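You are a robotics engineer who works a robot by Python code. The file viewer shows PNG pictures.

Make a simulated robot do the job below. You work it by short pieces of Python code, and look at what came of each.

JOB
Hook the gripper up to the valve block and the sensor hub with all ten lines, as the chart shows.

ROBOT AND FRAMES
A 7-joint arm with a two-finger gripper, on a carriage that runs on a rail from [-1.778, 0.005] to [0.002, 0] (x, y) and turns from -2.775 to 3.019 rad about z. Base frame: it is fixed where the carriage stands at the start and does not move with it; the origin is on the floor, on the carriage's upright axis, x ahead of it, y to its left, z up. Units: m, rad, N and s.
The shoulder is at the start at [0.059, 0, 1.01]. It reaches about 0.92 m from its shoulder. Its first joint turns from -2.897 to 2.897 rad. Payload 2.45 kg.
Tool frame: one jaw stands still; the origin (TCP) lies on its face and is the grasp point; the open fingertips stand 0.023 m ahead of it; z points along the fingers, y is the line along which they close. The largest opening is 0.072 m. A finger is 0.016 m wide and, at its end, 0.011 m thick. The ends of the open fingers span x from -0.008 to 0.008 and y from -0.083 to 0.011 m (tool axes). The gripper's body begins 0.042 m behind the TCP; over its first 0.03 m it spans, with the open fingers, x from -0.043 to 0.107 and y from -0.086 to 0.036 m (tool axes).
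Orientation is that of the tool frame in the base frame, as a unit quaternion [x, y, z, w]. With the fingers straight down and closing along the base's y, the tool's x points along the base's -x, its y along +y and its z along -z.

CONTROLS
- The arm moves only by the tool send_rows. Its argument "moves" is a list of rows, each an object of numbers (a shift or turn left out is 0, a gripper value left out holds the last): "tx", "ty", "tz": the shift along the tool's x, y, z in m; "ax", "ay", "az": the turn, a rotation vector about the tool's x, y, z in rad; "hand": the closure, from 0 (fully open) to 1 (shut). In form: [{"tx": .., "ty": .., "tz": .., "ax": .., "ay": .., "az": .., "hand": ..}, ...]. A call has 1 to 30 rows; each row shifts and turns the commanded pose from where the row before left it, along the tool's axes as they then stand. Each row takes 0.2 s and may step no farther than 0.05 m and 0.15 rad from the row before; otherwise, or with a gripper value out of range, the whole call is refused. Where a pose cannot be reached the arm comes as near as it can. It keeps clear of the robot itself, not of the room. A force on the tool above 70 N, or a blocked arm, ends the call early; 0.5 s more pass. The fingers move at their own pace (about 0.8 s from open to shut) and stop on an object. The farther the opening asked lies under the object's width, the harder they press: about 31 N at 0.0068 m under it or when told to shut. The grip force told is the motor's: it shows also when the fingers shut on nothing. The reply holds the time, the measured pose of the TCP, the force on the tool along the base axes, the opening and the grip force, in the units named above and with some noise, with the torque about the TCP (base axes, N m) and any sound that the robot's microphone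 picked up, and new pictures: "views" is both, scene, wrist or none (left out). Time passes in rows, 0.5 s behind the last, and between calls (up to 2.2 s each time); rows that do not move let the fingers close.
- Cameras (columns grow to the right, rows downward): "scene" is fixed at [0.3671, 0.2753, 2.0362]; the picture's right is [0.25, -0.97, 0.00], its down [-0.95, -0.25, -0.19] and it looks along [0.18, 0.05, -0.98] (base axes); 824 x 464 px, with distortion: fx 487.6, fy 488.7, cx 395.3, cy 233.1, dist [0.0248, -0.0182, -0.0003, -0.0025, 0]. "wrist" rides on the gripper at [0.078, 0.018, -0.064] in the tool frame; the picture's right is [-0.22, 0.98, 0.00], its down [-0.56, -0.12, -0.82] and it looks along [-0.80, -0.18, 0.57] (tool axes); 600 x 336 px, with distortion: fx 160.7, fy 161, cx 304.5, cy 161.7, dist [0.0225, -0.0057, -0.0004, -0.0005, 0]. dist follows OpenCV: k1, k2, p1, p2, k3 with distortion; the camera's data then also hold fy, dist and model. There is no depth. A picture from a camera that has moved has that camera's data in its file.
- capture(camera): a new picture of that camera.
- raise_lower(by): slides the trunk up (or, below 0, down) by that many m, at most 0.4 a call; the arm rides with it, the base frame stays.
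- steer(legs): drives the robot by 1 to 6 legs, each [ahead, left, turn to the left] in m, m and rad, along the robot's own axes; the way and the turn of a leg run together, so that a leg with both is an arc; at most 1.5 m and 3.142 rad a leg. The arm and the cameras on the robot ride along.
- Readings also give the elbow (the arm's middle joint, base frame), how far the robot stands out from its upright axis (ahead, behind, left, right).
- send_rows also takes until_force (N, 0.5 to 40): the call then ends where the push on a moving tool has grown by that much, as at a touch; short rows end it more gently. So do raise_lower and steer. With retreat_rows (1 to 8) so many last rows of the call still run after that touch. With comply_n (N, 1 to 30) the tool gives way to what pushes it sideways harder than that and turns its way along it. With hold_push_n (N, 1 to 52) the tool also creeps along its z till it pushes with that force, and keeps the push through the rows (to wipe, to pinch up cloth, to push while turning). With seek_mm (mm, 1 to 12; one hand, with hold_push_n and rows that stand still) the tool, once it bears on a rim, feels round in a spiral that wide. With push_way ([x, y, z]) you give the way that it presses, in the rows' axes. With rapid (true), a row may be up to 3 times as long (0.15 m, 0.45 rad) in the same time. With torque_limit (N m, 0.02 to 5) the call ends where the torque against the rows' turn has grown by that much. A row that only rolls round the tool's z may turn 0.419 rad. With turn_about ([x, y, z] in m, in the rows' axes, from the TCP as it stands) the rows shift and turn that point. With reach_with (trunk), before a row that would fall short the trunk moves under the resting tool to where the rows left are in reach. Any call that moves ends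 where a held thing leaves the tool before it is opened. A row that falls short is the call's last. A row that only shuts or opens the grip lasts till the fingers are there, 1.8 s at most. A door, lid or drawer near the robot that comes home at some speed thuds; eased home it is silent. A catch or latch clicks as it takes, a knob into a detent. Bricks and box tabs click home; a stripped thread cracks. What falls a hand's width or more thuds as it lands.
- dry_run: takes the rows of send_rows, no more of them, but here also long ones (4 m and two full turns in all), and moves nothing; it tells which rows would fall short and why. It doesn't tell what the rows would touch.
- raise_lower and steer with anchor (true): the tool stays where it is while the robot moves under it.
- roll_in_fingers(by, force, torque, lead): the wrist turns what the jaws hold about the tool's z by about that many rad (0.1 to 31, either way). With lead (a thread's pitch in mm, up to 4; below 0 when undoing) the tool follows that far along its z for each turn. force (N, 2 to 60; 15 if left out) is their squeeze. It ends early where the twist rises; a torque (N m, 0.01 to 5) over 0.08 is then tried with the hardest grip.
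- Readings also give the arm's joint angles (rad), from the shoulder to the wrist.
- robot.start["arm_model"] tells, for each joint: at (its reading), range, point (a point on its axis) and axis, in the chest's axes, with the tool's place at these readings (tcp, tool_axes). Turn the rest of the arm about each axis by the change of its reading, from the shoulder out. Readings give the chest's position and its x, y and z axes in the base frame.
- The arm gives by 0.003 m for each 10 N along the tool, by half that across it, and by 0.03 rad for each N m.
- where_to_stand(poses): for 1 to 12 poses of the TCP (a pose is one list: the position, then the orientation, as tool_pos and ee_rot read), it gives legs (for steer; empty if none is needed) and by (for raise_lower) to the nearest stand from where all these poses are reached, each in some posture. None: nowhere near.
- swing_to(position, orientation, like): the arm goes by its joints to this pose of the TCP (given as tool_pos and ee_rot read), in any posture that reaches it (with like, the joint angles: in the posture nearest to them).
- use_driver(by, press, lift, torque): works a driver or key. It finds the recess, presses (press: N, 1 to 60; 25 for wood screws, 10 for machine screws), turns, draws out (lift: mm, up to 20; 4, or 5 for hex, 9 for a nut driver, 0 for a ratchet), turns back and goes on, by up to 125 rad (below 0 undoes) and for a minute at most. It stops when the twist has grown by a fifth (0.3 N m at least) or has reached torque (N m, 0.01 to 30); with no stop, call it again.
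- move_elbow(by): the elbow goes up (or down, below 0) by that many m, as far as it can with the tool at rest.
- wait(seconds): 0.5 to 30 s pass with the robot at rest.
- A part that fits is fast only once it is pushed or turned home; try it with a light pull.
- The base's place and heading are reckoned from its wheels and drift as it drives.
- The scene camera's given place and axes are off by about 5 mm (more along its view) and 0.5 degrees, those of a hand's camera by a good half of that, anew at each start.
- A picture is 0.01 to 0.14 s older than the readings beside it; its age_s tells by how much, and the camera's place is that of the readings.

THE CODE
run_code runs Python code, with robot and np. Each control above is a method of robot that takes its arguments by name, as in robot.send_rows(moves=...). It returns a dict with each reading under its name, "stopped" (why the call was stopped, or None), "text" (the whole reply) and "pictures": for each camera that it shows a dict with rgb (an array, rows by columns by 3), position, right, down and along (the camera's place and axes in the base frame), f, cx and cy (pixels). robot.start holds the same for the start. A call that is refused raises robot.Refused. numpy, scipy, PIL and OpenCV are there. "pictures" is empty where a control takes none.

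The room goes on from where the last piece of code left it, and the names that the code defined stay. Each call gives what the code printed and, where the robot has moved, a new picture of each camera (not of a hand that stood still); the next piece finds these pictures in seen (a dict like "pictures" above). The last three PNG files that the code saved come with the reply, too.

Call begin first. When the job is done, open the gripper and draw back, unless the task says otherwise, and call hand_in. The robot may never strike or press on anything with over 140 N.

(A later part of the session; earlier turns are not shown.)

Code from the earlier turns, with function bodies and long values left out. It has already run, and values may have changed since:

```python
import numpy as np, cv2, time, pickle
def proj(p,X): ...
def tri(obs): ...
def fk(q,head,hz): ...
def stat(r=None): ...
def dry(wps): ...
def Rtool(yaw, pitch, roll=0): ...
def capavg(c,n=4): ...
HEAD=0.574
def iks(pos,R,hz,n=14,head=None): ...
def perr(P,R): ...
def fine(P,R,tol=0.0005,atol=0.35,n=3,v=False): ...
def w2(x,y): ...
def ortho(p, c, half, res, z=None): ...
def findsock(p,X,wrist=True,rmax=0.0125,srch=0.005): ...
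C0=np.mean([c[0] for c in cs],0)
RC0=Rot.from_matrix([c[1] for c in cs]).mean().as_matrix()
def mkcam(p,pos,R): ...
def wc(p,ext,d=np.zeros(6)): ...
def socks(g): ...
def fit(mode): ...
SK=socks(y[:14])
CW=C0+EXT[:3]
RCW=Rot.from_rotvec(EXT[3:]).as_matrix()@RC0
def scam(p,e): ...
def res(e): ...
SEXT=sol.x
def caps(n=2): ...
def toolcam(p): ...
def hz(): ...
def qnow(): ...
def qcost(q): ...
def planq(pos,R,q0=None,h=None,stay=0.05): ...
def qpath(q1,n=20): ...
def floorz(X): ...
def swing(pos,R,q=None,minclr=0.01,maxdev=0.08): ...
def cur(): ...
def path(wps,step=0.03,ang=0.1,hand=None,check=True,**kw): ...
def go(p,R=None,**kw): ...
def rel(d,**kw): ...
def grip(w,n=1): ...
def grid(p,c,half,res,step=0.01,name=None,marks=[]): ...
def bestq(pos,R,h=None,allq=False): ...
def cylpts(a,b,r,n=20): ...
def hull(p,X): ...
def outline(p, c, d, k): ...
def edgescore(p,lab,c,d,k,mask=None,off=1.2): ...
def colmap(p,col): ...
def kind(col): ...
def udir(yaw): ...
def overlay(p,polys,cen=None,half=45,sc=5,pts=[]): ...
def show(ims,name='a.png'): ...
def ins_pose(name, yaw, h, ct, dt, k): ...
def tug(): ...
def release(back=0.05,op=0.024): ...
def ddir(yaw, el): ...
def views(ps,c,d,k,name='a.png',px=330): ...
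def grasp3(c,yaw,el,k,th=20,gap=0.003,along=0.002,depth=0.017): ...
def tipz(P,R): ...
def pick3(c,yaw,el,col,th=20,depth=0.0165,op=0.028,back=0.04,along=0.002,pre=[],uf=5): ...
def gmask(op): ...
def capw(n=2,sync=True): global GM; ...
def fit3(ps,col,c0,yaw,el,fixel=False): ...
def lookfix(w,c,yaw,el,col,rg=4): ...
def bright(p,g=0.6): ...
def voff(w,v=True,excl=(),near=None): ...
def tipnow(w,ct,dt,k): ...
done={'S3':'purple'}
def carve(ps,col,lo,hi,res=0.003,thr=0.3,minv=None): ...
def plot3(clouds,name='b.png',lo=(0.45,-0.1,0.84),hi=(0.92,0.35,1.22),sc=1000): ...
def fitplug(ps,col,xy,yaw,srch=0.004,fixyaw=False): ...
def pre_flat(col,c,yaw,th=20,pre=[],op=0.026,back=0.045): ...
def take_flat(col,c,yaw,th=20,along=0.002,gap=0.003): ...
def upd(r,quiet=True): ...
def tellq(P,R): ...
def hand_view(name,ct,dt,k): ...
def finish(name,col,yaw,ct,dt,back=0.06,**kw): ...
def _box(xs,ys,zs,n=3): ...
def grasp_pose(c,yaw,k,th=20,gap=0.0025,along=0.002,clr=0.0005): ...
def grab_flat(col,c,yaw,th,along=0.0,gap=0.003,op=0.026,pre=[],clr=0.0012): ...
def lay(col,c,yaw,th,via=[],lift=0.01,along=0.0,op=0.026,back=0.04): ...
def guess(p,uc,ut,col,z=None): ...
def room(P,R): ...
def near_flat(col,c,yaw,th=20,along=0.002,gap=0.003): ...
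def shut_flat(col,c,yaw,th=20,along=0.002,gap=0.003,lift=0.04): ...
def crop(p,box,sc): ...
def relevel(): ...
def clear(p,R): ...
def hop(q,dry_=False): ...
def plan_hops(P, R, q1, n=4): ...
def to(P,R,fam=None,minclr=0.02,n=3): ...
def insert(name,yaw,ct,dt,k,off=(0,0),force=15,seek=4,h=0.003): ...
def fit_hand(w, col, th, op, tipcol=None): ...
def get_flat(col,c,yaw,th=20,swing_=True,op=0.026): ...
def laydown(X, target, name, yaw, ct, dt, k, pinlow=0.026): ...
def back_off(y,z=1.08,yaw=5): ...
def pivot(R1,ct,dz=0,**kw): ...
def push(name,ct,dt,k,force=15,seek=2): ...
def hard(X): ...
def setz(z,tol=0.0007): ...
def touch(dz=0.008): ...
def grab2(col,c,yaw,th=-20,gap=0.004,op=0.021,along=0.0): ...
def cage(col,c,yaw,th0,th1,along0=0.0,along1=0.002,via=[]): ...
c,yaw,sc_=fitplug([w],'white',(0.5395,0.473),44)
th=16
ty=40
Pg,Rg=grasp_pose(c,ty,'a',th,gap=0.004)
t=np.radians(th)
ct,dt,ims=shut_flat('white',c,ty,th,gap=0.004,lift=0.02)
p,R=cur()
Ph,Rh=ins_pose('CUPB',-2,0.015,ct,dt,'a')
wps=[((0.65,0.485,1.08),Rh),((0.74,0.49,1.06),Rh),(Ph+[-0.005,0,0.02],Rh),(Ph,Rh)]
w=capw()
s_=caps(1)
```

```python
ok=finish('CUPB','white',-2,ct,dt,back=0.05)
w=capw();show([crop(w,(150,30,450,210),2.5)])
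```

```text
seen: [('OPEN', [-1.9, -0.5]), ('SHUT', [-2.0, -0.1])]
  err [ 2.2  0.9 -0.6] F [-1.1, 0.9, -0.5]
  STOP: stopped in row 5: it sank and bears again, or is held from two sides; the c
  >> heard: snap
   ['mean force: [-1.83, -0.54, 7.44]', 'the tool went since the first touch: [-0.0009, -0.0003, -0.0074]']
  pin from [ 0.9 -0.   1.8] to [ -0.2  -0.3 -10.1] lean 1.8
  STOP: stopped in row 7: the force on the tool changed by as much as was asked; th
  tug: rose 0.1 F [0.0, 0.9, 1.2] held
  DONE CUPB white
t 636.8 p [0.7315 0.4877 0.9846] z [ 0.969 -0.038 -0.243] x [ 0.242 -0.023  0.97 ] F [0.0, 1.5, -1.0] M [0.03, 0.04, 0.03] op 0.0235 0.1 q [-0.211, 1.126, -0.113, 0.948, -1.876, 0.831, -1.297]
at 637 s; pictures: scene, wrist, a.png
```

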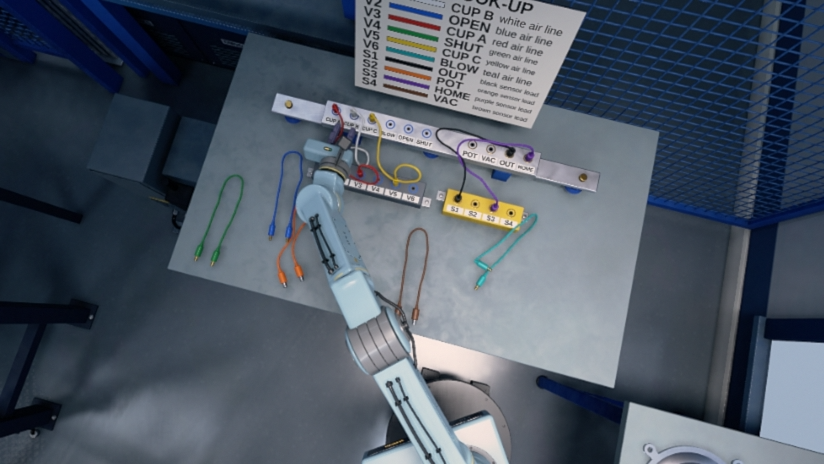

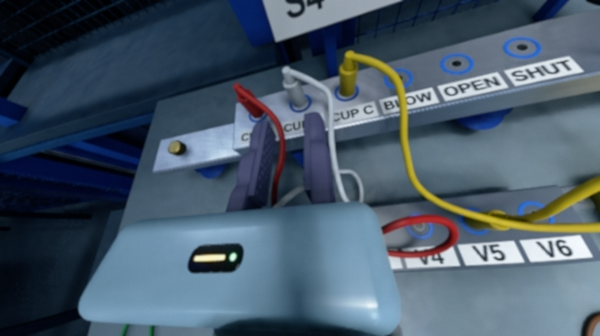

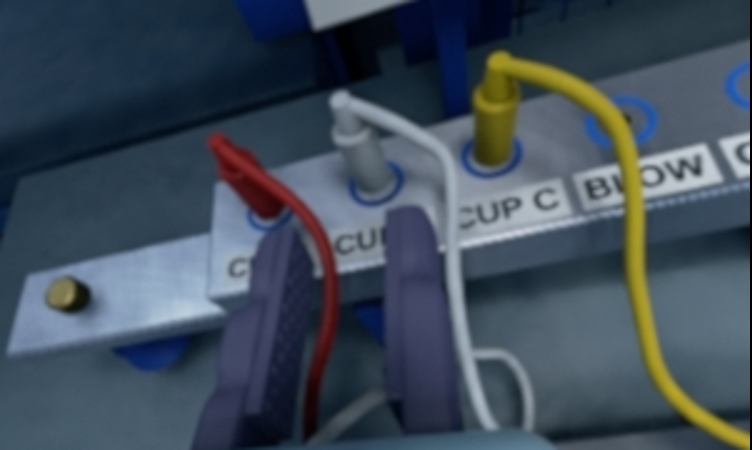

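```python
back_off(0.45,z=1.05,yaw=0)
to((0.47,0.14,0.96),Rtool(-15,62),n=3);w=capw();s_=caps();stat()
c,yaw,sc_=fitplug([w],'teal',(0.503,0.106),-18);print(c,yaw,sc_)
show([grid(w,(0.53,0.10,0.8566),0.05,0.00022,0.01,marks=[c]),crop(s_,(290,90,470,220),3.4)])
Pg,Rg=grasp_pose(c,yaw,'a');print(room(Pg,Rg),bestq(Pg,Rg))
```

```text
t 649.1 p [0.4687 0.1411 0.9592] z [ 0.457 -0.121 -0.881] x [ 0.851 -0.227  0.473] F [-0.6, -0.5, -0.6] M [-0.01, -0.06, 0.02] op 0.0235 0.0 q [0.178, 0.326, -0.035, 2.295, -1.272, 0.335, -1.482]
[0.5038 0.1048 0.8566] -21.138551433882586 0.6507972281426191
{'cam': (0.042, [0.601, 0.054, 0.892]), 'body': (0.055, [0.578, 0.159, 0.905]), 'wrist': (0.08, [0.572, 0.069, 0.93])} (0.1413533371214623, array([ 0.3255,  0.7417, -0.2505,  1.7958, -2.4606, -1.1534,  0.4575]))
at 649 s; pictures: scene, wrist, a.png
```

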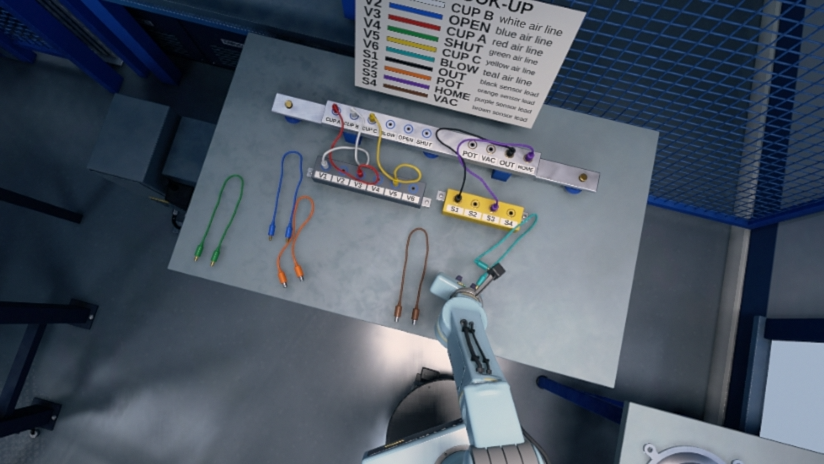

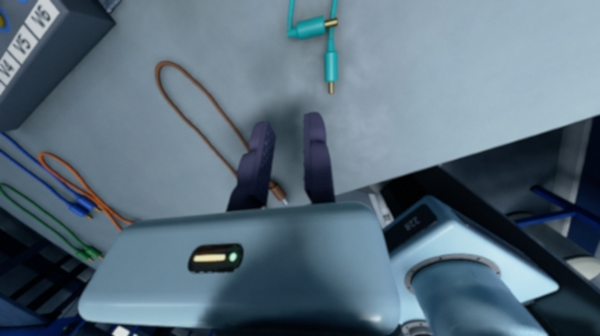

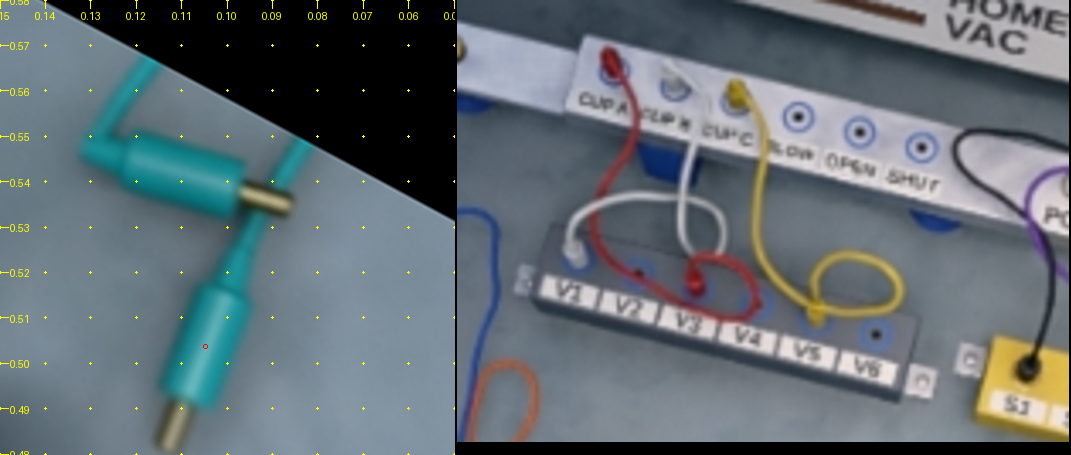

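```python
def get_flat(col,c,yaw,th=20,swing_=True,op=0.026,lift=0.04):
    k=kind(col);Pg,Rg=grasp_pose(c,yaw,k,th)
    if swing_: to(Pg+[0,0,0.09]-udir(yaw)*0.02,Rtool(yaw,100),'neg')
    w,c2,y2=pre_flat(col,c,yaw,th,op=op);ims=views([bright(w)],c,ddir(yaw,0),k,None)
    w,c3,y3=near_flat(col,c,yaw,th);ims+=views([bright(w)],c,ddir(yaw,0),k,None)
    lat=(c3-c)@w['tR'][:,1]
    if abs(lat)>0.0025 or np.linalg.norm(c3-c)>0.006 or abs(y3-yaw)>8: show(ims);raise RuntimeError('plug moved?')
    ct,dt,im=shut_flat(col,c+w['tR'][:,1]*lat*0.7+udir(yaw)*((c3-c)@udir(yaw))*0.3,yaw,th,lift=lift);show(ims+im);return ct,dt
ct,dt=get_flat('teal',c,yaw);stat()
```

```text
wrist fit [ 0.9 -0.2  0. ] 0.2 0.66
  near fit [-0.8  1.5  0. ] 1.0 0.5
  STOP: stopped in row 5: the force on the tool changed by as much as was asked; th
  touch dz 1.0
  op 0.0126 0.0126 ct [-0.0019 -0.0063  0.0196]
t 661.3 p [0.5103 0.0954 0.915 ] z [-0.316  0.122 -0.941] x [ 0.877 -0.342 -0.339] F [-0.2, 0.6, 0.0] M [0.0, 0.0, 0.02] op 0.0126 31.0 q [0.197, 0.703, -0.438, 1.773, -2.33, -1.299, 0.44]
at 662 s; pictures: scene, wrist, a.png
```

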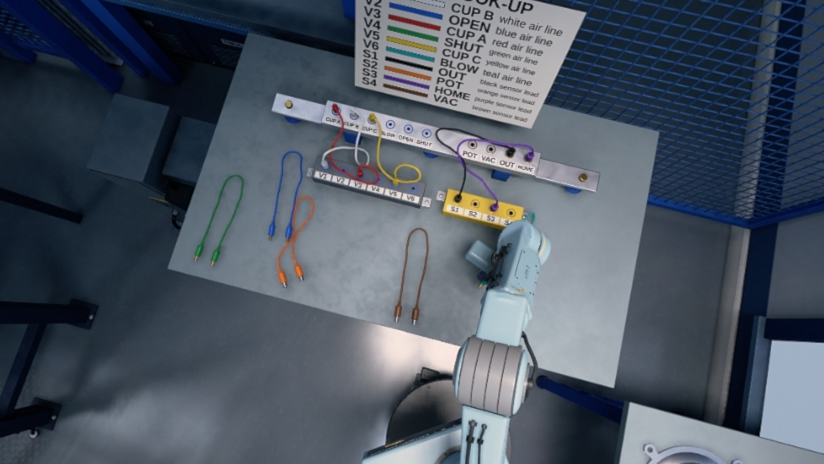

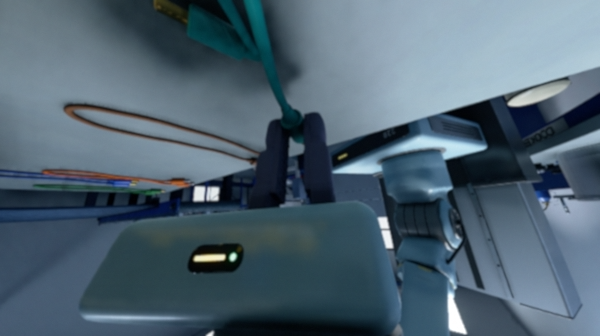

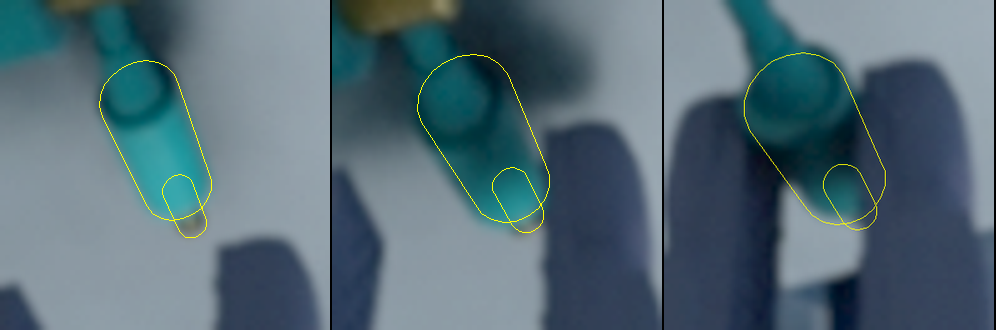

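```python
path([((0.47,0.11,1.0),Rtool(-15,100)),((0.47,0.14,1.19),Rtool(-10,90))],step=0.02);upd(robot.wait(seconds=2));stat();s1=caps(1)
path([((0.44,0.40,1.19),Rtool(-5,85))],step=0.02);stat();capw(1)
to((0.46,0.42,1.18),Rtool(-15,20),'pos');upd(robot.wait(seconds=4));stat();w=capw(1);s_=caps(1)
show([crop(s1,(420,160,570,320),3),crop(s_,(290,160,440,320),3),crop(w,(200,0,600,300),1.6)])
```

```text
t 667.4 p [0.4689 0.1396 1.1921] z [-0.006  0.005 -1.   ] x [ 0.984 -0.175 -0.006] F [0.5, -1.0, 1.1] M [0.0, 0.01, -0.04] op 0.0126 30.6 q [-0.133, 0.199, -0.557, 1.606, -2.538, -1.641, 0.805]
t 671.8 p [0.4367 0.3997 1.1911] z [ 0.082 -0.001 -0.997] x [ 0.993 -0.084  0.082] F [-0.3, 0.2, 0.5] M [0.0, 0.0, 0.0] op 0.0126 31.0 q [-0.443, 0.428, -0.379, 1.262, -2.522, -1.7, 1.265]
Traceback (most recent call last):
  File "code105", line 4, in <module>
    to((0.46,0.42,1.18),Rtool(-15,20),'pos');upd(robot.wait(seconds=4));stat();w=capw(1);s_=caps(1)
    ~~^^^^^^^^^^^^^^^^^^^^^^^^^^^^^^^^^^^^^^
  File "code50", line 24, in to
    r=hop(q)
  File "code50", line 3, in hop
    P,R,_=fk(q,HEAD,hz());r=upd(robot.swing_to(position=P.tolist(),orientation=quat(R),like=[float(v) for v in q]));st.cmd=None;return r
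                                ~~~~~~~~~~~~~~^^^^^^^^^^^^^^^^^^^^^^^^^^^^^^^^^^^^^^^^^^^^^^^^^^^^^^^^^^^^^^^^^^^^
Refused: it found no way there; nothing moved
at 675 s; pictures: scene, wrist
```

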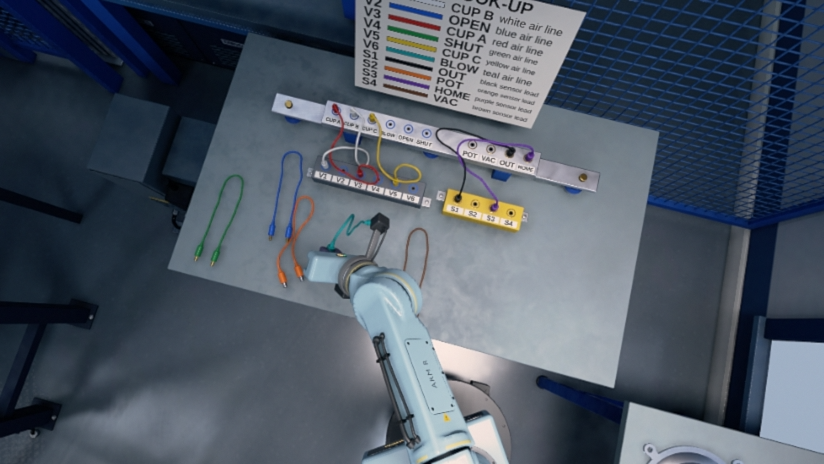

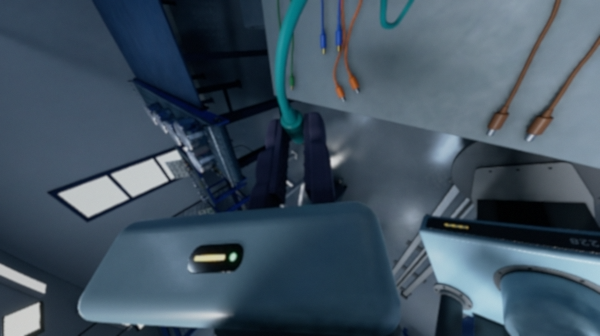

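```python
def to(P,R,fam=None,minclr=0.02,n=3):
    P=np.array(P,float);L=bestq(P,R,allq=True)
    if fam=='neg': L=[l for l in L if l[1][5]<0 and l[1][4]<-1.5] or L
    if fam=='pos': L=[l for l in L if l[1][5]>0 and l[1][4]<-1.0] or L
    if fam=='one': L=[l for l in L if l[1][5]<0 and l[1][4]>-1.5] or L
    Q=plan_hops(P,R,L[0][1],n)
    def okpath(qa,q):
        for t in np.linspace(0,1,8):
            p,Rr,_=fk(qa+(q-qa)*t,HEAD,hz());assert clear(p,Rr)>minclr,('clearance',p,clear(p,Rr))
    qa=qnow()
    for q in Q: okpath(qa,q);qa=q
    for i,q in enumerate(Q):
        okpath(qnow(),q)
        try: r=hop(q)
        except robot.Refused as e:
            print('  hop refused',qnow().round(2),q.round(2))
            if i==len(Q)-1: raise
            continue
        assert not r.get('stopped')
    capw(1);return r
stat()
to((0.46,0.42,1.18),Rtool(-15,20),'pos',n=2);upd(robot.wait(seconds=4));stat();w=capw(1);s_=caps(1)
show([crop(s1,(420,160,570,320),3),crop(s_,(290,160,440,320),3),crop(w,(200,0,600,300),1.6)])
```

```text
t 674.5 p [0.444  0.406  1.1872] z [ 0.321  0.612 -0.723] x [ 0.929 -0.055  0.366] F [0.4, 1.1, -0.8] M [0.0, 0.04, 0.02] op 0.0126 31.2 q [-0.291, 0.185, -0.237, 1.765, -2.307, -0.672, 0.297]
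  hop refused [-0.29  0.18 -0.24  1.76 -2.31 -0.67  0.3 ] [-0.39  0.16 -0.11  1.99 -2.04  0.38 -0.62]
  hop refused [-0.29  0.18 -0.24  1.76 -2.31 -0.67  0.3 ] [-0.47  0.4   0.01  1.68 -1.78  1.41 -1.54]
Traceback (most recent call last):
  File "code106", line 23, in <module>
    to((0.46,0.42,1.18),Rtool(-15,20),'pos',n=2);upd(robot.wait(seconds=4));stat();w=capw(1);s_=caps(1)
    ~~^^^^^^^^^^^^^^^^^^^^^^^^^^^^^^^^^^^^^^^^^^
  File "code106", line 15, in to
    try: r=hop(q)
           ~~~^^^
  File "code50", line 3, in hop
    P,R,_=fk(q,HEAD,hz());r=upd(robot.swing_to(position=P.tolist(),orientation=quat(R),like=[float(v) for v in q]));st.cmd=None;return r
                                ~~~~~~~~~~~~~~^^^^^^^^^^^^^^^^^^^^^^^^^^^^^^^^^^^^^^^^^^^^^^^^^^^^^^^^^^^^^^^^^^^^
Refused: it found no way there; nothing moved
at 676 s; pictures: scene, wrist
```

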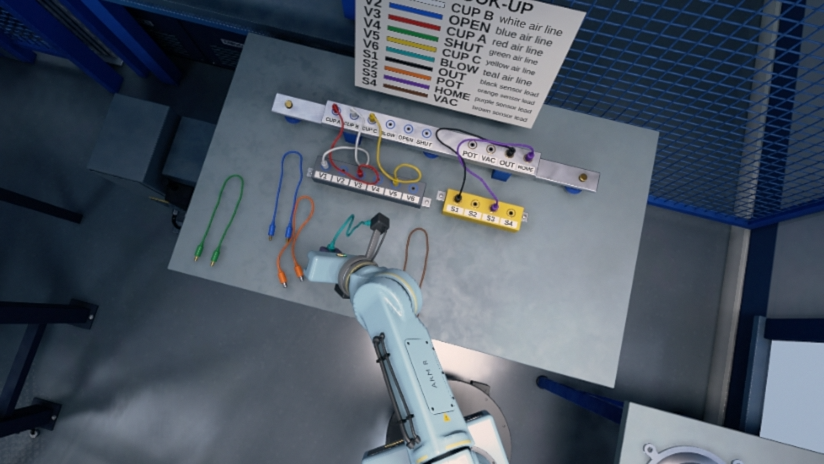

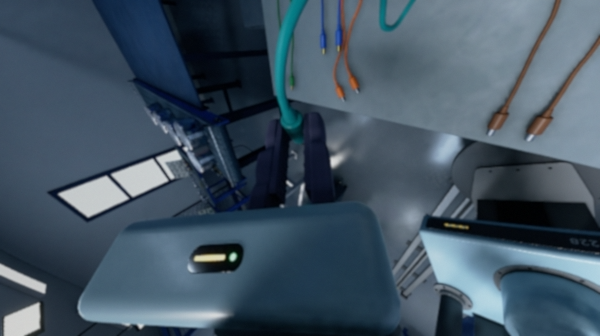

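```python
P=np.array([0.46,0.42,1.18]);R=Rtool(-15,20);q1=np.array([-0.47,0.4,0.01,1.68,-1.78,1.41,-1.54])
print([p.round(3).tolist() for p,_,_ in qpath(q1,6)])
to(P,R,'pos',n=7);upd(robot.wait(seconds=4));stat();w=capw(1);s_=caps(1)
show([crop(s_,(290,160,440,320),3),crop(w,(200,0,600,300),1.6)])
```

```text
[[0.445, 0.406, 1.187], [0.472, 0.453, 1.211], [0.494, 0.472, 1.227], [0.504, 0.467, 1.228], [0.495, 0.446, 1.212], [0.461, 0.418, 1.182]]
t 690.6 p [0.4601 0.4201 1.1821] z [ 0.909 -0.247 -0.336] x [ 0.324 -0.088  0.942] F [0.3, -0.4, -0.2] M [0.02, 0.03, -0.01] op 0.0126 30.6 q [-0.508, 0.407, -0.038, 1.676, -1.761, 1.393, -1.539]
at 691 s; pictures: scene, wrist, a.png
```

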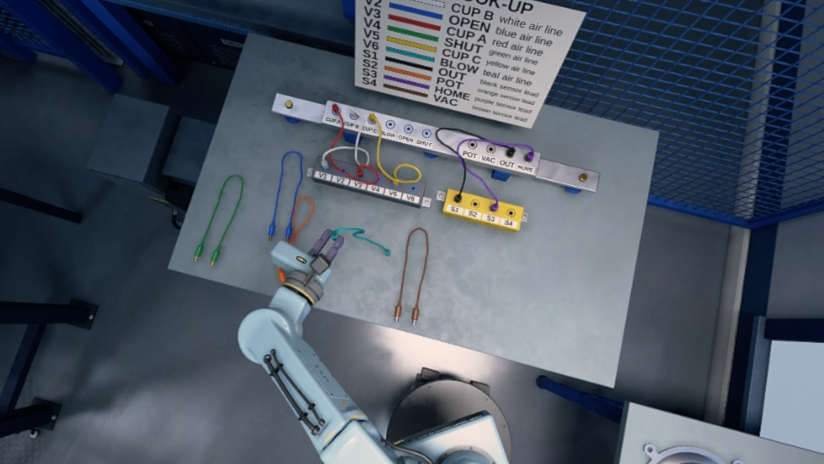

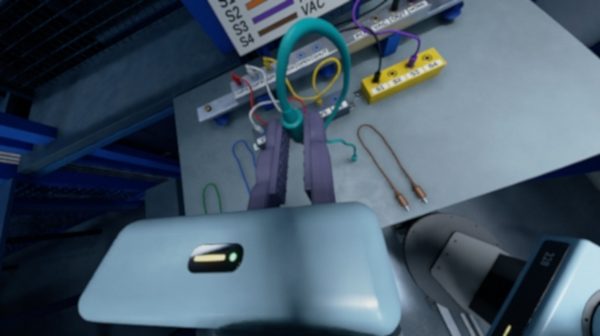

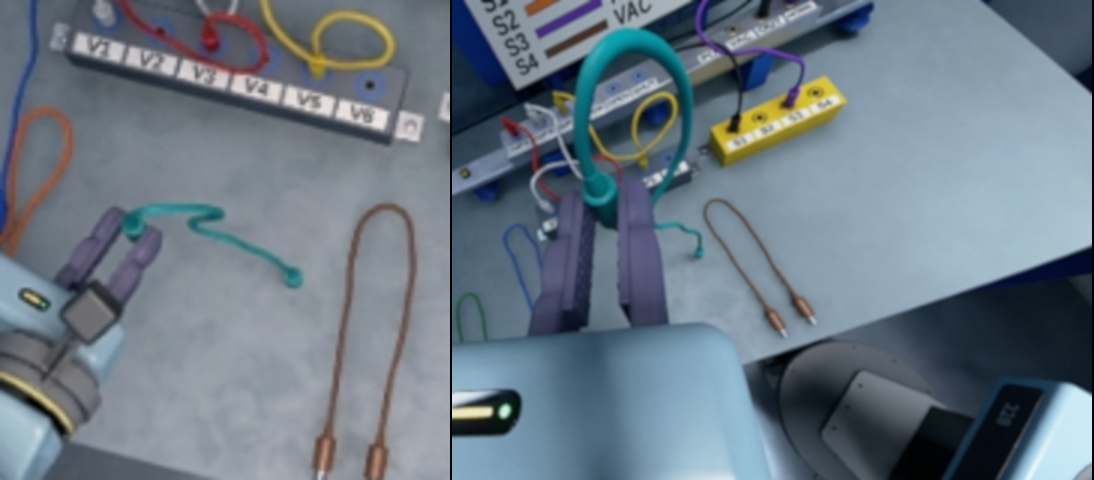

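```python
X,rr=tri([(w,(354,158)),(s_,(290+294/3,160+278/3))]);print(X,rr)
for yw in (-15,-30): P,R=ins_pose('V6',yw,-0.013,ct,dt,'a');print(yw,bestq(P,R),room(P,R))
Ph,Rh=laydown(X,(0.46,0.36),'V6',-15,ct,dt,'a');stat();w=capw(1);s_=caps(1)
show([crop(s_,(350,130,480,290),3.5)]+views([toolcam(w)],ct,dt,'a',None))
```

```text
[0.5123 0.3375 0.8778] [array([0.1, 0.1]), array([-0. , -0.2])]
-15 (0.009477520872669393, array([-0.0747,  0.9247, -0.0172,  1.6527, -2.2546,  1.0705, -0.8345])) {'cam': (0.12, [0.642, 0.319, 1.01]), 'body': (0.034, [0.644, 0.411, 0.924]), 'wrist': (0.043, [0.577, 0.339, 0.893])}
-30 (0.004220894962254736, array([-0.1037,  0.9957,  0.0077,  1.4671, -1.9807,  1.2696, -1.0837])) {'cam': (0.12, [0.643, 0.328, 1.01]), 'body': (0.008, [0.66, 0.421, 0.898]), 'wrist': (0.043, [0.585, 0.365, 0.893])}
t 709.5 p [0.6595 0.3172 0.9317] z [ 0.907 -0.239 -0.346] x [ 0.334 -0.09   0.938] F [-0.6, 1.0, -0.3] M [-0.02, 0.03, -0.03] op 0.0126 31.1 q [-0.12, 0.881, -0.087, 1.656, -2.185, 0.997, -0.84]
at 710 s; pictures: scene, wrist, a.png
```

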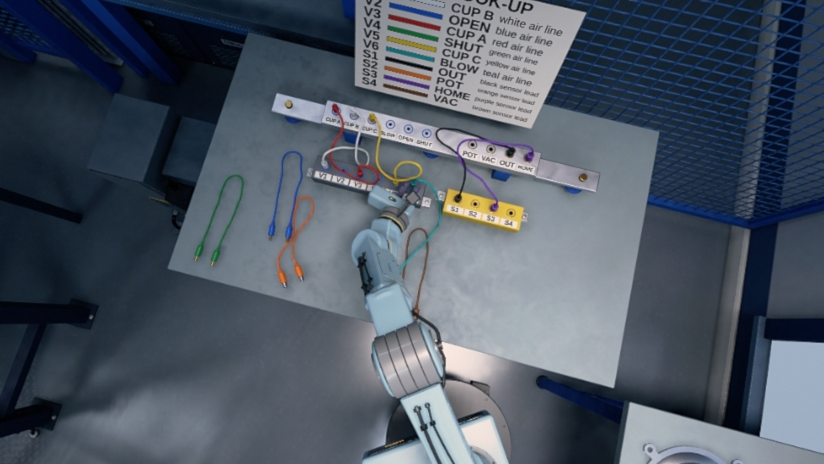

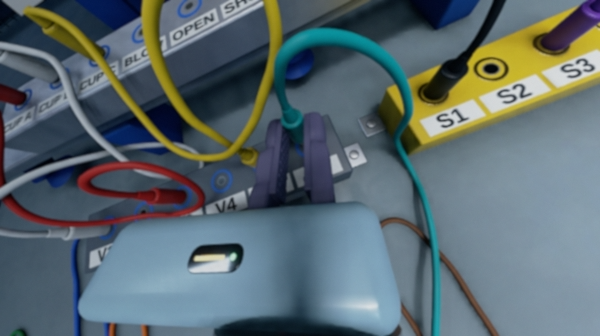

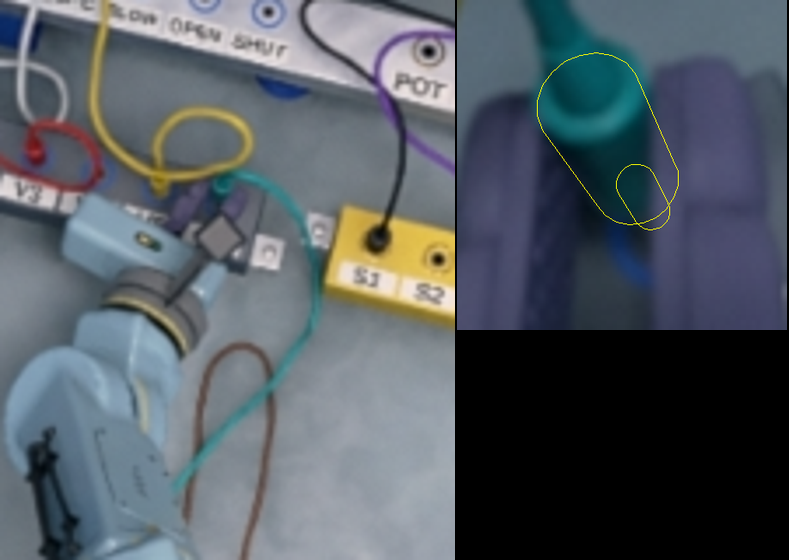

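```python
finish('V6','teal',-15,ct-dt*0.0015,dt,back=0.05)
p,R=cur();path([p+[-0.03,0,0.04],((0.52,0.34,1.0),Rtool(-15,30))],step=0.02)
to((0.41,0.34,0.97),Rtool(-15,62),n=3);w=capw();s_=caps();stat()
show([grid(w,(0.45,0.32,0.8566),0.06,0.0003,0.01)])
```

```text
seen: [('S2', [-0.9, -0.7])]
  err [1.3 0.7 0.4] F [-1.1, -0.1, 0.3]
  STOP: stopped in row 5: it sank and bears again, or is held from two sides; the c
  >> heard: snap
   ['mean force: [-1.99, -0.73, 6.37]', 'the tool went since the first touch: [-0.0015, 0.0001, -0.0093]']
  pin from [ 1.  -0.2  3.4] to [ -0.6  -0.7 -12.1] lean 2.6
  STOP: stopped in row 6: the force on the tool changed by as much as was asked; th
  tug: rose 0.1 F [0.1, -0.8, -1.1] held
  DONE V6 teal
t 718.7 p [0.6119 0.3248 0.9245] z [ 0.921 -0.248 -0.301] x [ 0.289 -0.084  0.954] F [0.1, 0.0, -0.3] M [0.0, 0.02, 0.02] op 0.0233 0.0 q [-0.216, 0.86, -0.12, 1.787, -2.239, 1.115, -0.742]
t 724.0 p [0.4099 0.3404 0.9701] z [ 0.454 -0.12  -0.883] x [ 0.853 -0.228  0.47 ] F [0.4, -0.3, -0.8] M [-0.02, 0.0, -0.02] op 0.0233 0.0 q [-0.258, 0.428, 0.049, 2.058, -1.054, 0.724, -1.48]
at 724 s; pictures: scene, wrist, a.png
```

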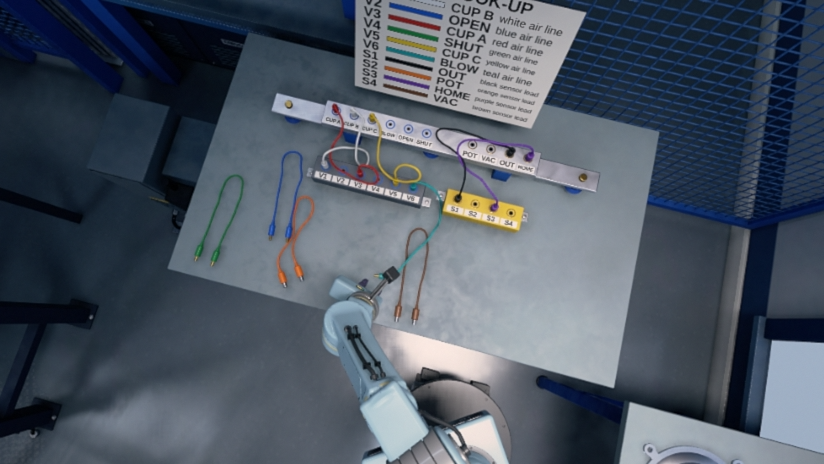

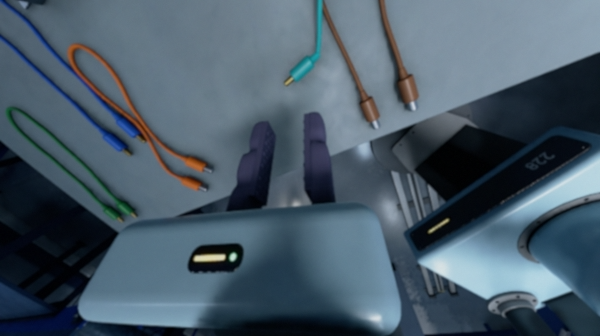

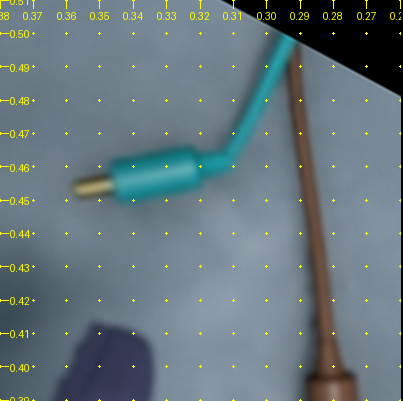

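```python
c,yaw,sc_=fitplug([w],'teal',(0.4575,0.333),-80);print(c,yaw,sc_)
Pg,Rg=grasp_pose(c,yaw,'a',22);print(room(Pg,Rg),bestq(Pg,Rg,allq=True))
L=tellq(Pg+[0,0,0.09]-udir(yaw)*0.02,Rtool(yaw,100))
```

```text
[0.4577 0.333  0.8566] -78.96322025117605 0.630111177265644
{'cam': (0.038, [0.467, 0.222, 0.888]), 'body': (0.053, [0.543, 0.298, 0.903]), 'wrist': (0.078, [0.464, 0.254, 0.928])} [(0.0030684359129048715, array([ 0.0755,  0.6584, -0.0056,  1.9765, -2.1867, -0.6127,  1.3268])), (0.02001423725684065, array([ 0.1067,  0.6587,  0.0364,  1.9763,  0.6057,  0.5937, -2.0894]))]
0.01 [-0.01  0.51  0.02  1.84  0.    0.85 -1.54] clr 0.084 [([0.42, 0.33, 0.96], [0.3, -0.1, -0.9]), ([0.42, 0.33, 0.96], [0.2, -0.1, -1.0]), ([0.43, 0.33, 0.96], [0.1, 0.0, -1.0])]
0.16 [-0.24  0.53 -0.28  1.84 -2.46 -0.9   1.87] clr 0.091 [([0.47, 0.39, 0.99], [0.6, 0.2, -0.8]), ([0.48, 0.42, 1.0], [0.5, 0.4, -0.8]), ([0.46, 0.41, 0.98], [0.2, 0.5, -0.9])]
at 724 s; pictures: none, as the robot has not moved
```

```python
to(Pg+[0,0,0.09]-udir(yaw)*0.02,Rtool(yaw,100),n=2)
ct,dt=get_flat('teal',c,yaw,th=22,swing_=False);stat()
path([((0.48,0.33,1.0),Rtool(-60,80)),((0.53,0.36,1.04),Rtool(-25,45)),((0.57,0.39,1.07),Rtool(-3,22))],step=0.02);stat();w=capw();s_=caps(1)
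show(views([toolcam(w)],ct,dt,'a',None)+[crop(s_,(320,100,470,240),3.3)],'b.png')
```

```text
wrist fit [-0.3  1.5  0. ] 0.2 0.63
  near fit [-0.5  1.5  0. ] 1.2 0.48
  STOP: stopped in row 7: the force on the tool changed by as much as was asked; th
  touch dz 1.2
  op 0.0126 0.0126 ct [-0.0019 -0.0063  0.0199]
t 735.1 p [0.4527 0.3224 0.9175] z [-0.074  0.368 -0.927] x [ 0.179 -0.909 -0.375] F [-0.5, -1.7, 0.7] M [0.0, 0.01, -0.01] op 0.0126 30.7 q [0.288, 0.597, 0.274, 1.946, 0.264, 0.621, -1.773]
t 739.9 p [0.5694 0.3899 1.0679] z [ 0.927 -0.053 -0.371] x [ 0.37  -0.017  0.929] F [-0.1, 0.7, -1.1] M [0.03, 0.01, -0.05] op 0.0126 30.8 q [-0.618, 0.623, -0.555, 1.777, -1.82, 0.621, -0.958]
at 740 s; pictures: scene, wrist, a.png, b.png
```

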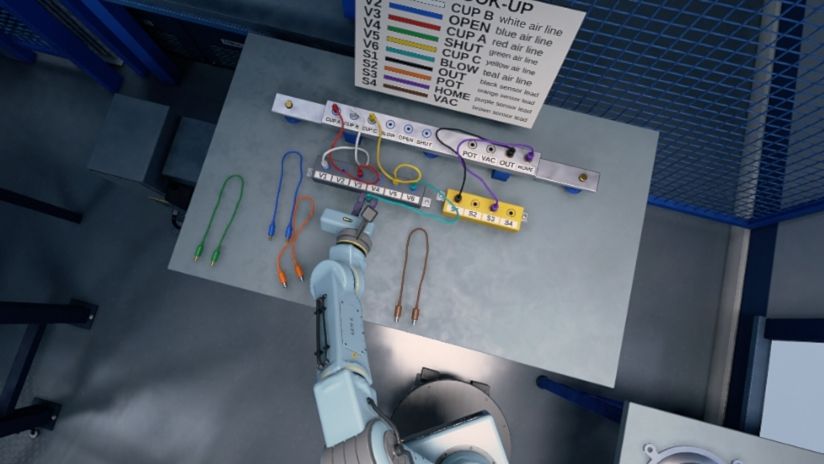

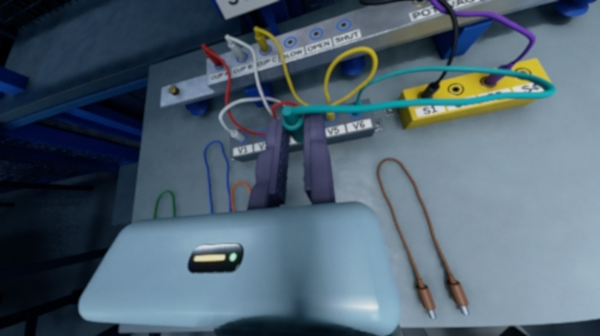

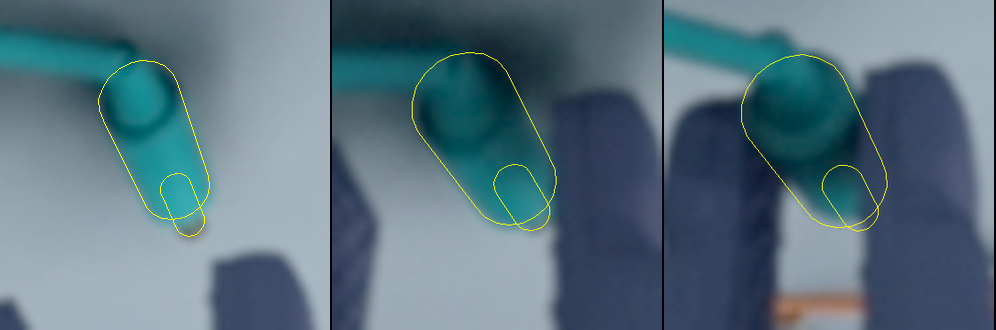

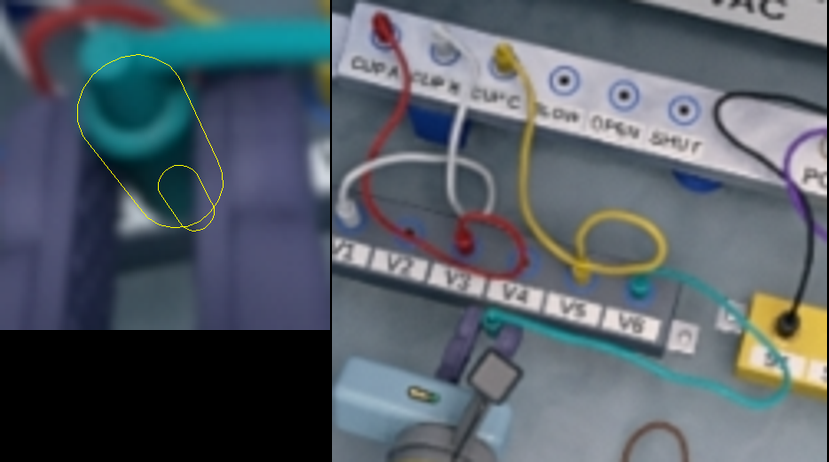

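```python
def hover_bar(name,yaw,ct,dt,k,zc=1.09,box=None):
    Ph,Rh=ins_pose(name,yaw,0.015,ct,dt,k);print(Ph,room(*ins_pose(name,yaw,-0.013,ct,dt,k)))
    p,_=cur()
    wps=[(np.array([0.66,(p[1]+Ph[1])/2,zc]),Rh),(np.array([0.75,Ph[1],zc-0.02]),Rh),(Ph+[-0.005,0,0.025],Rh),(Ph,Rh)]
    t=dry(wps+[ins_pose(name,yaw,-0.015,ct,dt,k)]);assert t.startswith('every'),t
    path(wps,step=0.015,until_force=6);stat();w=capw();s_=caps(1);u=proj(s_,SK[name]).astype(int)
    show([crop(w,(170,50,430,210),2.6),crop(s_,(u[0]-70,u[1]-35,u[0]+80,u[1]+95),3.2)]+views([toolcam(w)],ct,dt,k,None))
hover_bar('BLOW',-2,ct,dt,'a')
```

```text
[0.7803 0.4009 0.9984] {'cam': (0.115, [0.763, 0.367, 1.065]), 'body': (0.083, [0.703, 0.476, 0.973]), 'wrist': (0.027, [0.689, 0.368, 0.979])}
t 751.2 p [0.7821 0.4007 0.9987] z [ 0.927 -0.028 -0.375] x [ 0.375 -0.017  0.927] F [0.0, -0.4, -0.2] M [0.01, 0.0, 0.0] op 0.0126 31.2 q [-0.166, 1.07, -0.37, 1.002, -1.393, 0.457, -1.442]
at 751 s; pictures: scene, wrist, a.png
```

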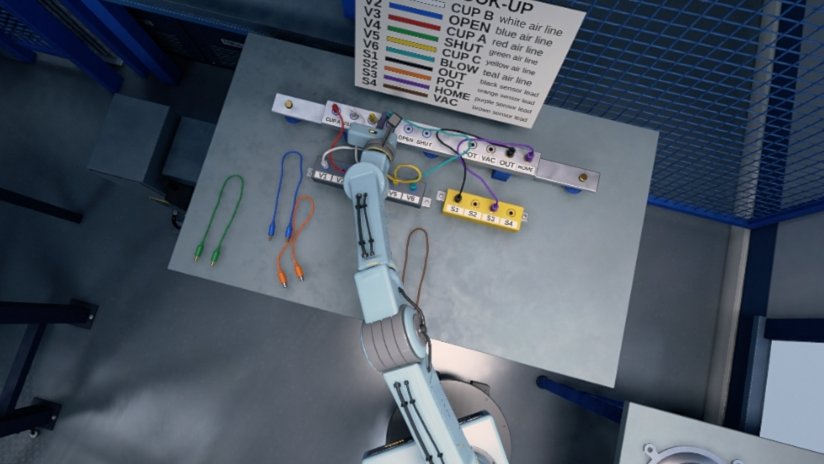

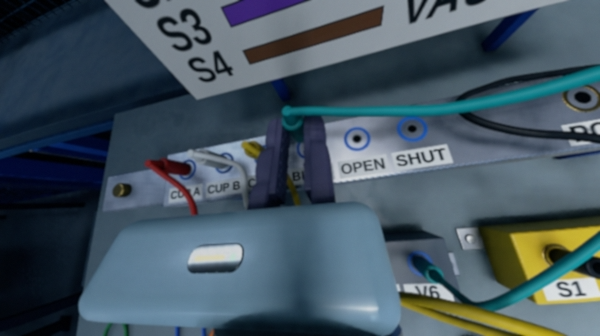

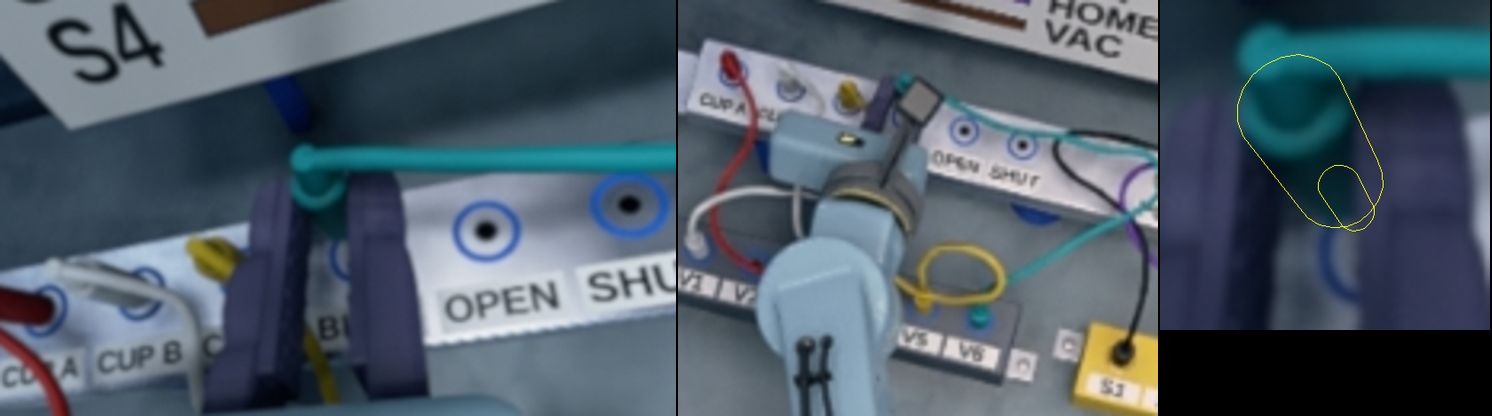

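```python
if finish('BLOW','teal',-2,ct-dt*0.001,dt,back=0.05): back_off(0.36,z=1.08,yaw=-3)
w=capw();s_=caps()
show([crop(w,(150,0,500,180),2.5),crop(s_,(300,80,560,230),3)])
pickle.dump(dict(done=done,SK=SK,CW=CW,RCW=RCW,SEXT=SEXT,C0=C0,RC0=RC0),open('state.pkl','wb'))
```

```text
seen: [('SHUT', [-0.7, -1.1])]
  err [-0.4  1.   0.5] F [0.0, 0.2, -0.1]
  STOP: stopped in row 5: it sank and bears again, or is held from two sides; the c
  >> heard: snap
   ['mean force: [-1.06, -1.39, 6.78]', 'the tool went since the first touch: [-0.0012, 0.0, -0.0087]']
  pin from [-2.1  0.6  4.1] to [-1.2 -1.  -9.6] lean 2.4
  STOP: stopped in row 6: the force on the tool changed by as much as was asked; th
  tug: rose 0.1 F [-0.7, 1.4, -0.9] held
  DONE BLOW teal
t 760.1 p [0.7323 0.398  0.9875] z [ 0.942 -0.041 -0.334] x [ 0.333 -0.027  0.943] F [0.0, -1.7, 0.1] M [-0.02, -0.02, 0.0] op 0.0234 0.0 q [-0.367, 1.033, -0.613, 1.272, -1.663, 0.386, -0.92]
at 769 s; pictures: scene, wrist, a.png
```

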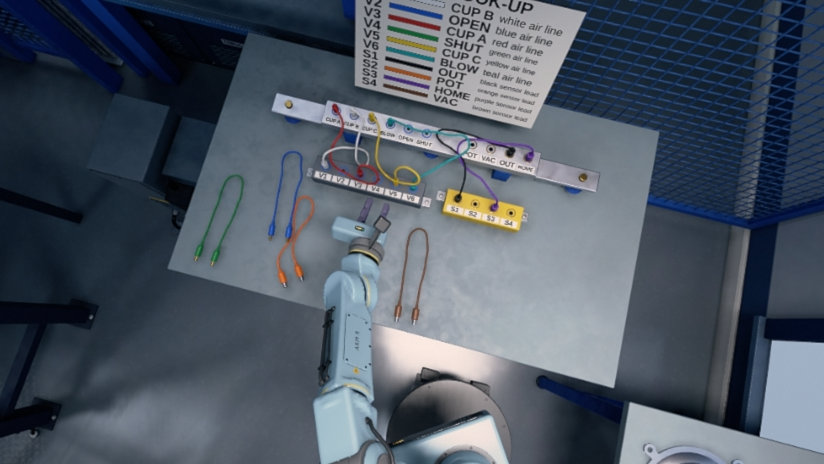

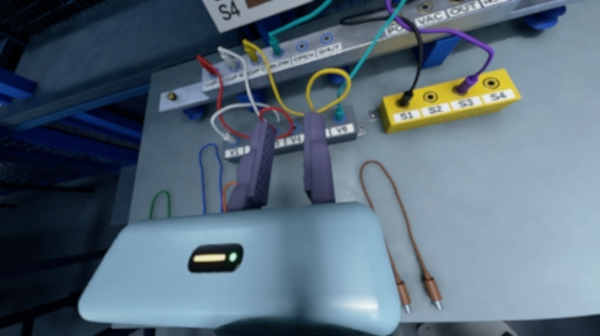

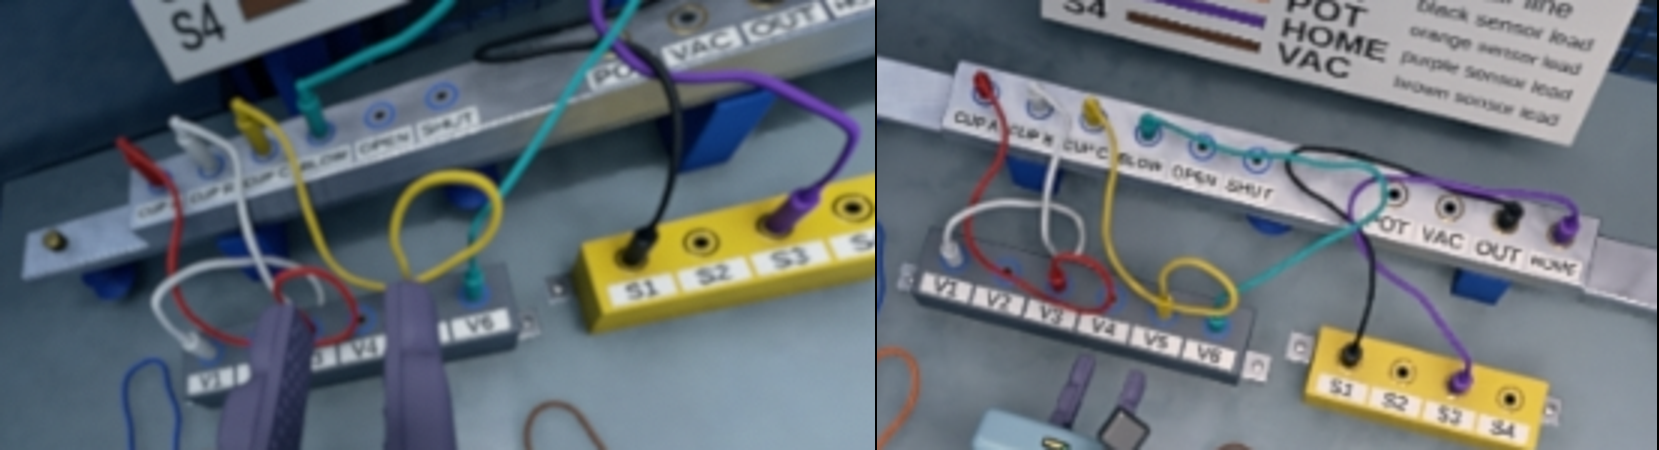

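```python
c0_=np.array([-0.002,-0.0072,0.0185]);d0_=np.array([-0.9397,0,0.342])
for n,yws in [('S4',(-35,-25,-15,0,15)),('VAC',(-15,0,15)),('S2',(-25,-15,15)),('POT',(-20,-10,0,10))]:
    for yw in yws:
        P,R=ins_pose(n,yw,-0.013,c0_,d0_,'s');b=bestq(P,R);print(n,yw,round(b[0],2),None if b[1] is None else b[1].round(2),{k:v[0] for k,v in room(P,R).items()})
c,yaw,sc_=fitplug([s_],'brown',(0.387,0.281),4);print(c,yaw,sc_)
to((0.40,0.28,0.97),Rtool(3,70),'neg',n=4);w=capw();c,yaw,sc_=fitplug([w],'brown',c,yaw);print(c,yaw,sc_)
ct,dt=get_flat('brown',c,yaw);stat()
```

```text
S4 -35 0.01 [ 0.26  0.83 -0.02  1.89 -2.37  1.15 -0.7 ] {'cam': 0.12, 'body': 0.008, 'wrist': 0.043}
S4 -25 0.47 [ 0.12  0.83 -0.27  1.98 -2.6   0.97 -0.38] {'cam': 0.12, 'body': 0.008, 'wrist': 0.043}
S4 -15 0.36 [-0.1   0.91 -0.65  2.03  0.57 -0.86 -2.52] {'cam': 0.12, 'body': 0.034, 'wrist': 0.043}
S4 0 0.24 [ 0.16  0.83 -0.43  2.07  0.28 -1.07 -2.52] {'cam': 0.116, 'body': 0.048, 'wrist': 0.043}
S4 15 0.15 [ 0.39  0.8  -0.27  2.05 -0.06 -1.16 -2.51] {'cam': 0.118, 'body': 0.048, 'wrist': 0.043}
VAC -15 0.01 [ 0.27  0.88 -0.02  1.49 -2.35  0.74 -0.85] {'cam': 0.12, 'body': 0.034, 'wrist': 0.011}
VAC 0 0.34 [-0.01  0.94 -0.61  1.57  0.15 -0.51 -2.51] {'cam': 0.116, 'body': 0.079, 'wrist': 0.017}
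VAC 15 0.15 [ 0.27  0.86 -0.27  1.57 -0.21 -0.64 -2.51] {'cam': 0.111, 'body': 0.017, 'wrist': 0.009}
S2 -25 0.01 [ 0.14  0.84 -0.02  1.87 -2.4   1.12 -0.69] {'cam': 0.12, 'body': 0.021, 'wrist': 0.043}
S2 -15 0.46 [-0.38  1.03 -0.83  1.95  0.67 -0.63 -2.52] {'cam': 0.12, 'body': 0.048, 'wrist': 0.043}
S2 15 0.2 [ 0.14  0.83 -0.35  2.03  0.11 -1.1  -2.51] {'cam': 0.111, 'body': 0.048, 'wrist': 0.043}
POT -20 0.01 [ 0.18  0.93 -0.01  1.37 -2.11  0.84 -1.06] {'cam': 0.12, 'body': 0.008, 'wrist': 0.013}
POT -10 0.01 [ 0.22  0.89 -0.02  1.46 -2.37  0.7  -0.83] {'cam': 0.12, 'body': 0.06, 'wrist': 0.007}
POT 0 0.38 [-0.12  0.98 -0.68  1.52  0.2  -0.43 -2.51] {'cam': 0.116, 'body': 0.079, 'wrist': 0.005}
POT 10 0.25 [ 0.06  0.91 -0.45  1.54 -0.02 -0.56 -2.51] {'cam': 0.114, 'body': 0.079, 'wrist': 0.013}
[0.3862 0.2809 0.8575] 6.01810954614464 0.41932393684983255
[0.3842 0.2803 0.8575] 2.536083782941569 0.4870718825496685
  wrist fit [-0.7  0.2  0. ] 4.0 0.38
  near fit [-0.6 -0.4  0. ] -1.2 0.32
  STOP: stopped in row 7: the force on the tool changed by as much as was asked; th
  touch dz 0.0
  op 0.0145 0.0145 ct [-0.0019 -0.0073  0.0186]
t 784.4 p [0.3923 0.2726 0.915 ] z [-0.342 -0.014 -0.939] x [ 0.938  0.044 -0.343] F [-0.2, -1.1, 0.2] M [0.02, 0.01, -0.02] op 0.0145 30.8 q [-0.314, 0.623, -0.471, 1.95, -2.334, -1.196, 0.4]
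at 784 s; pictures: scene, wrist, a.png
```

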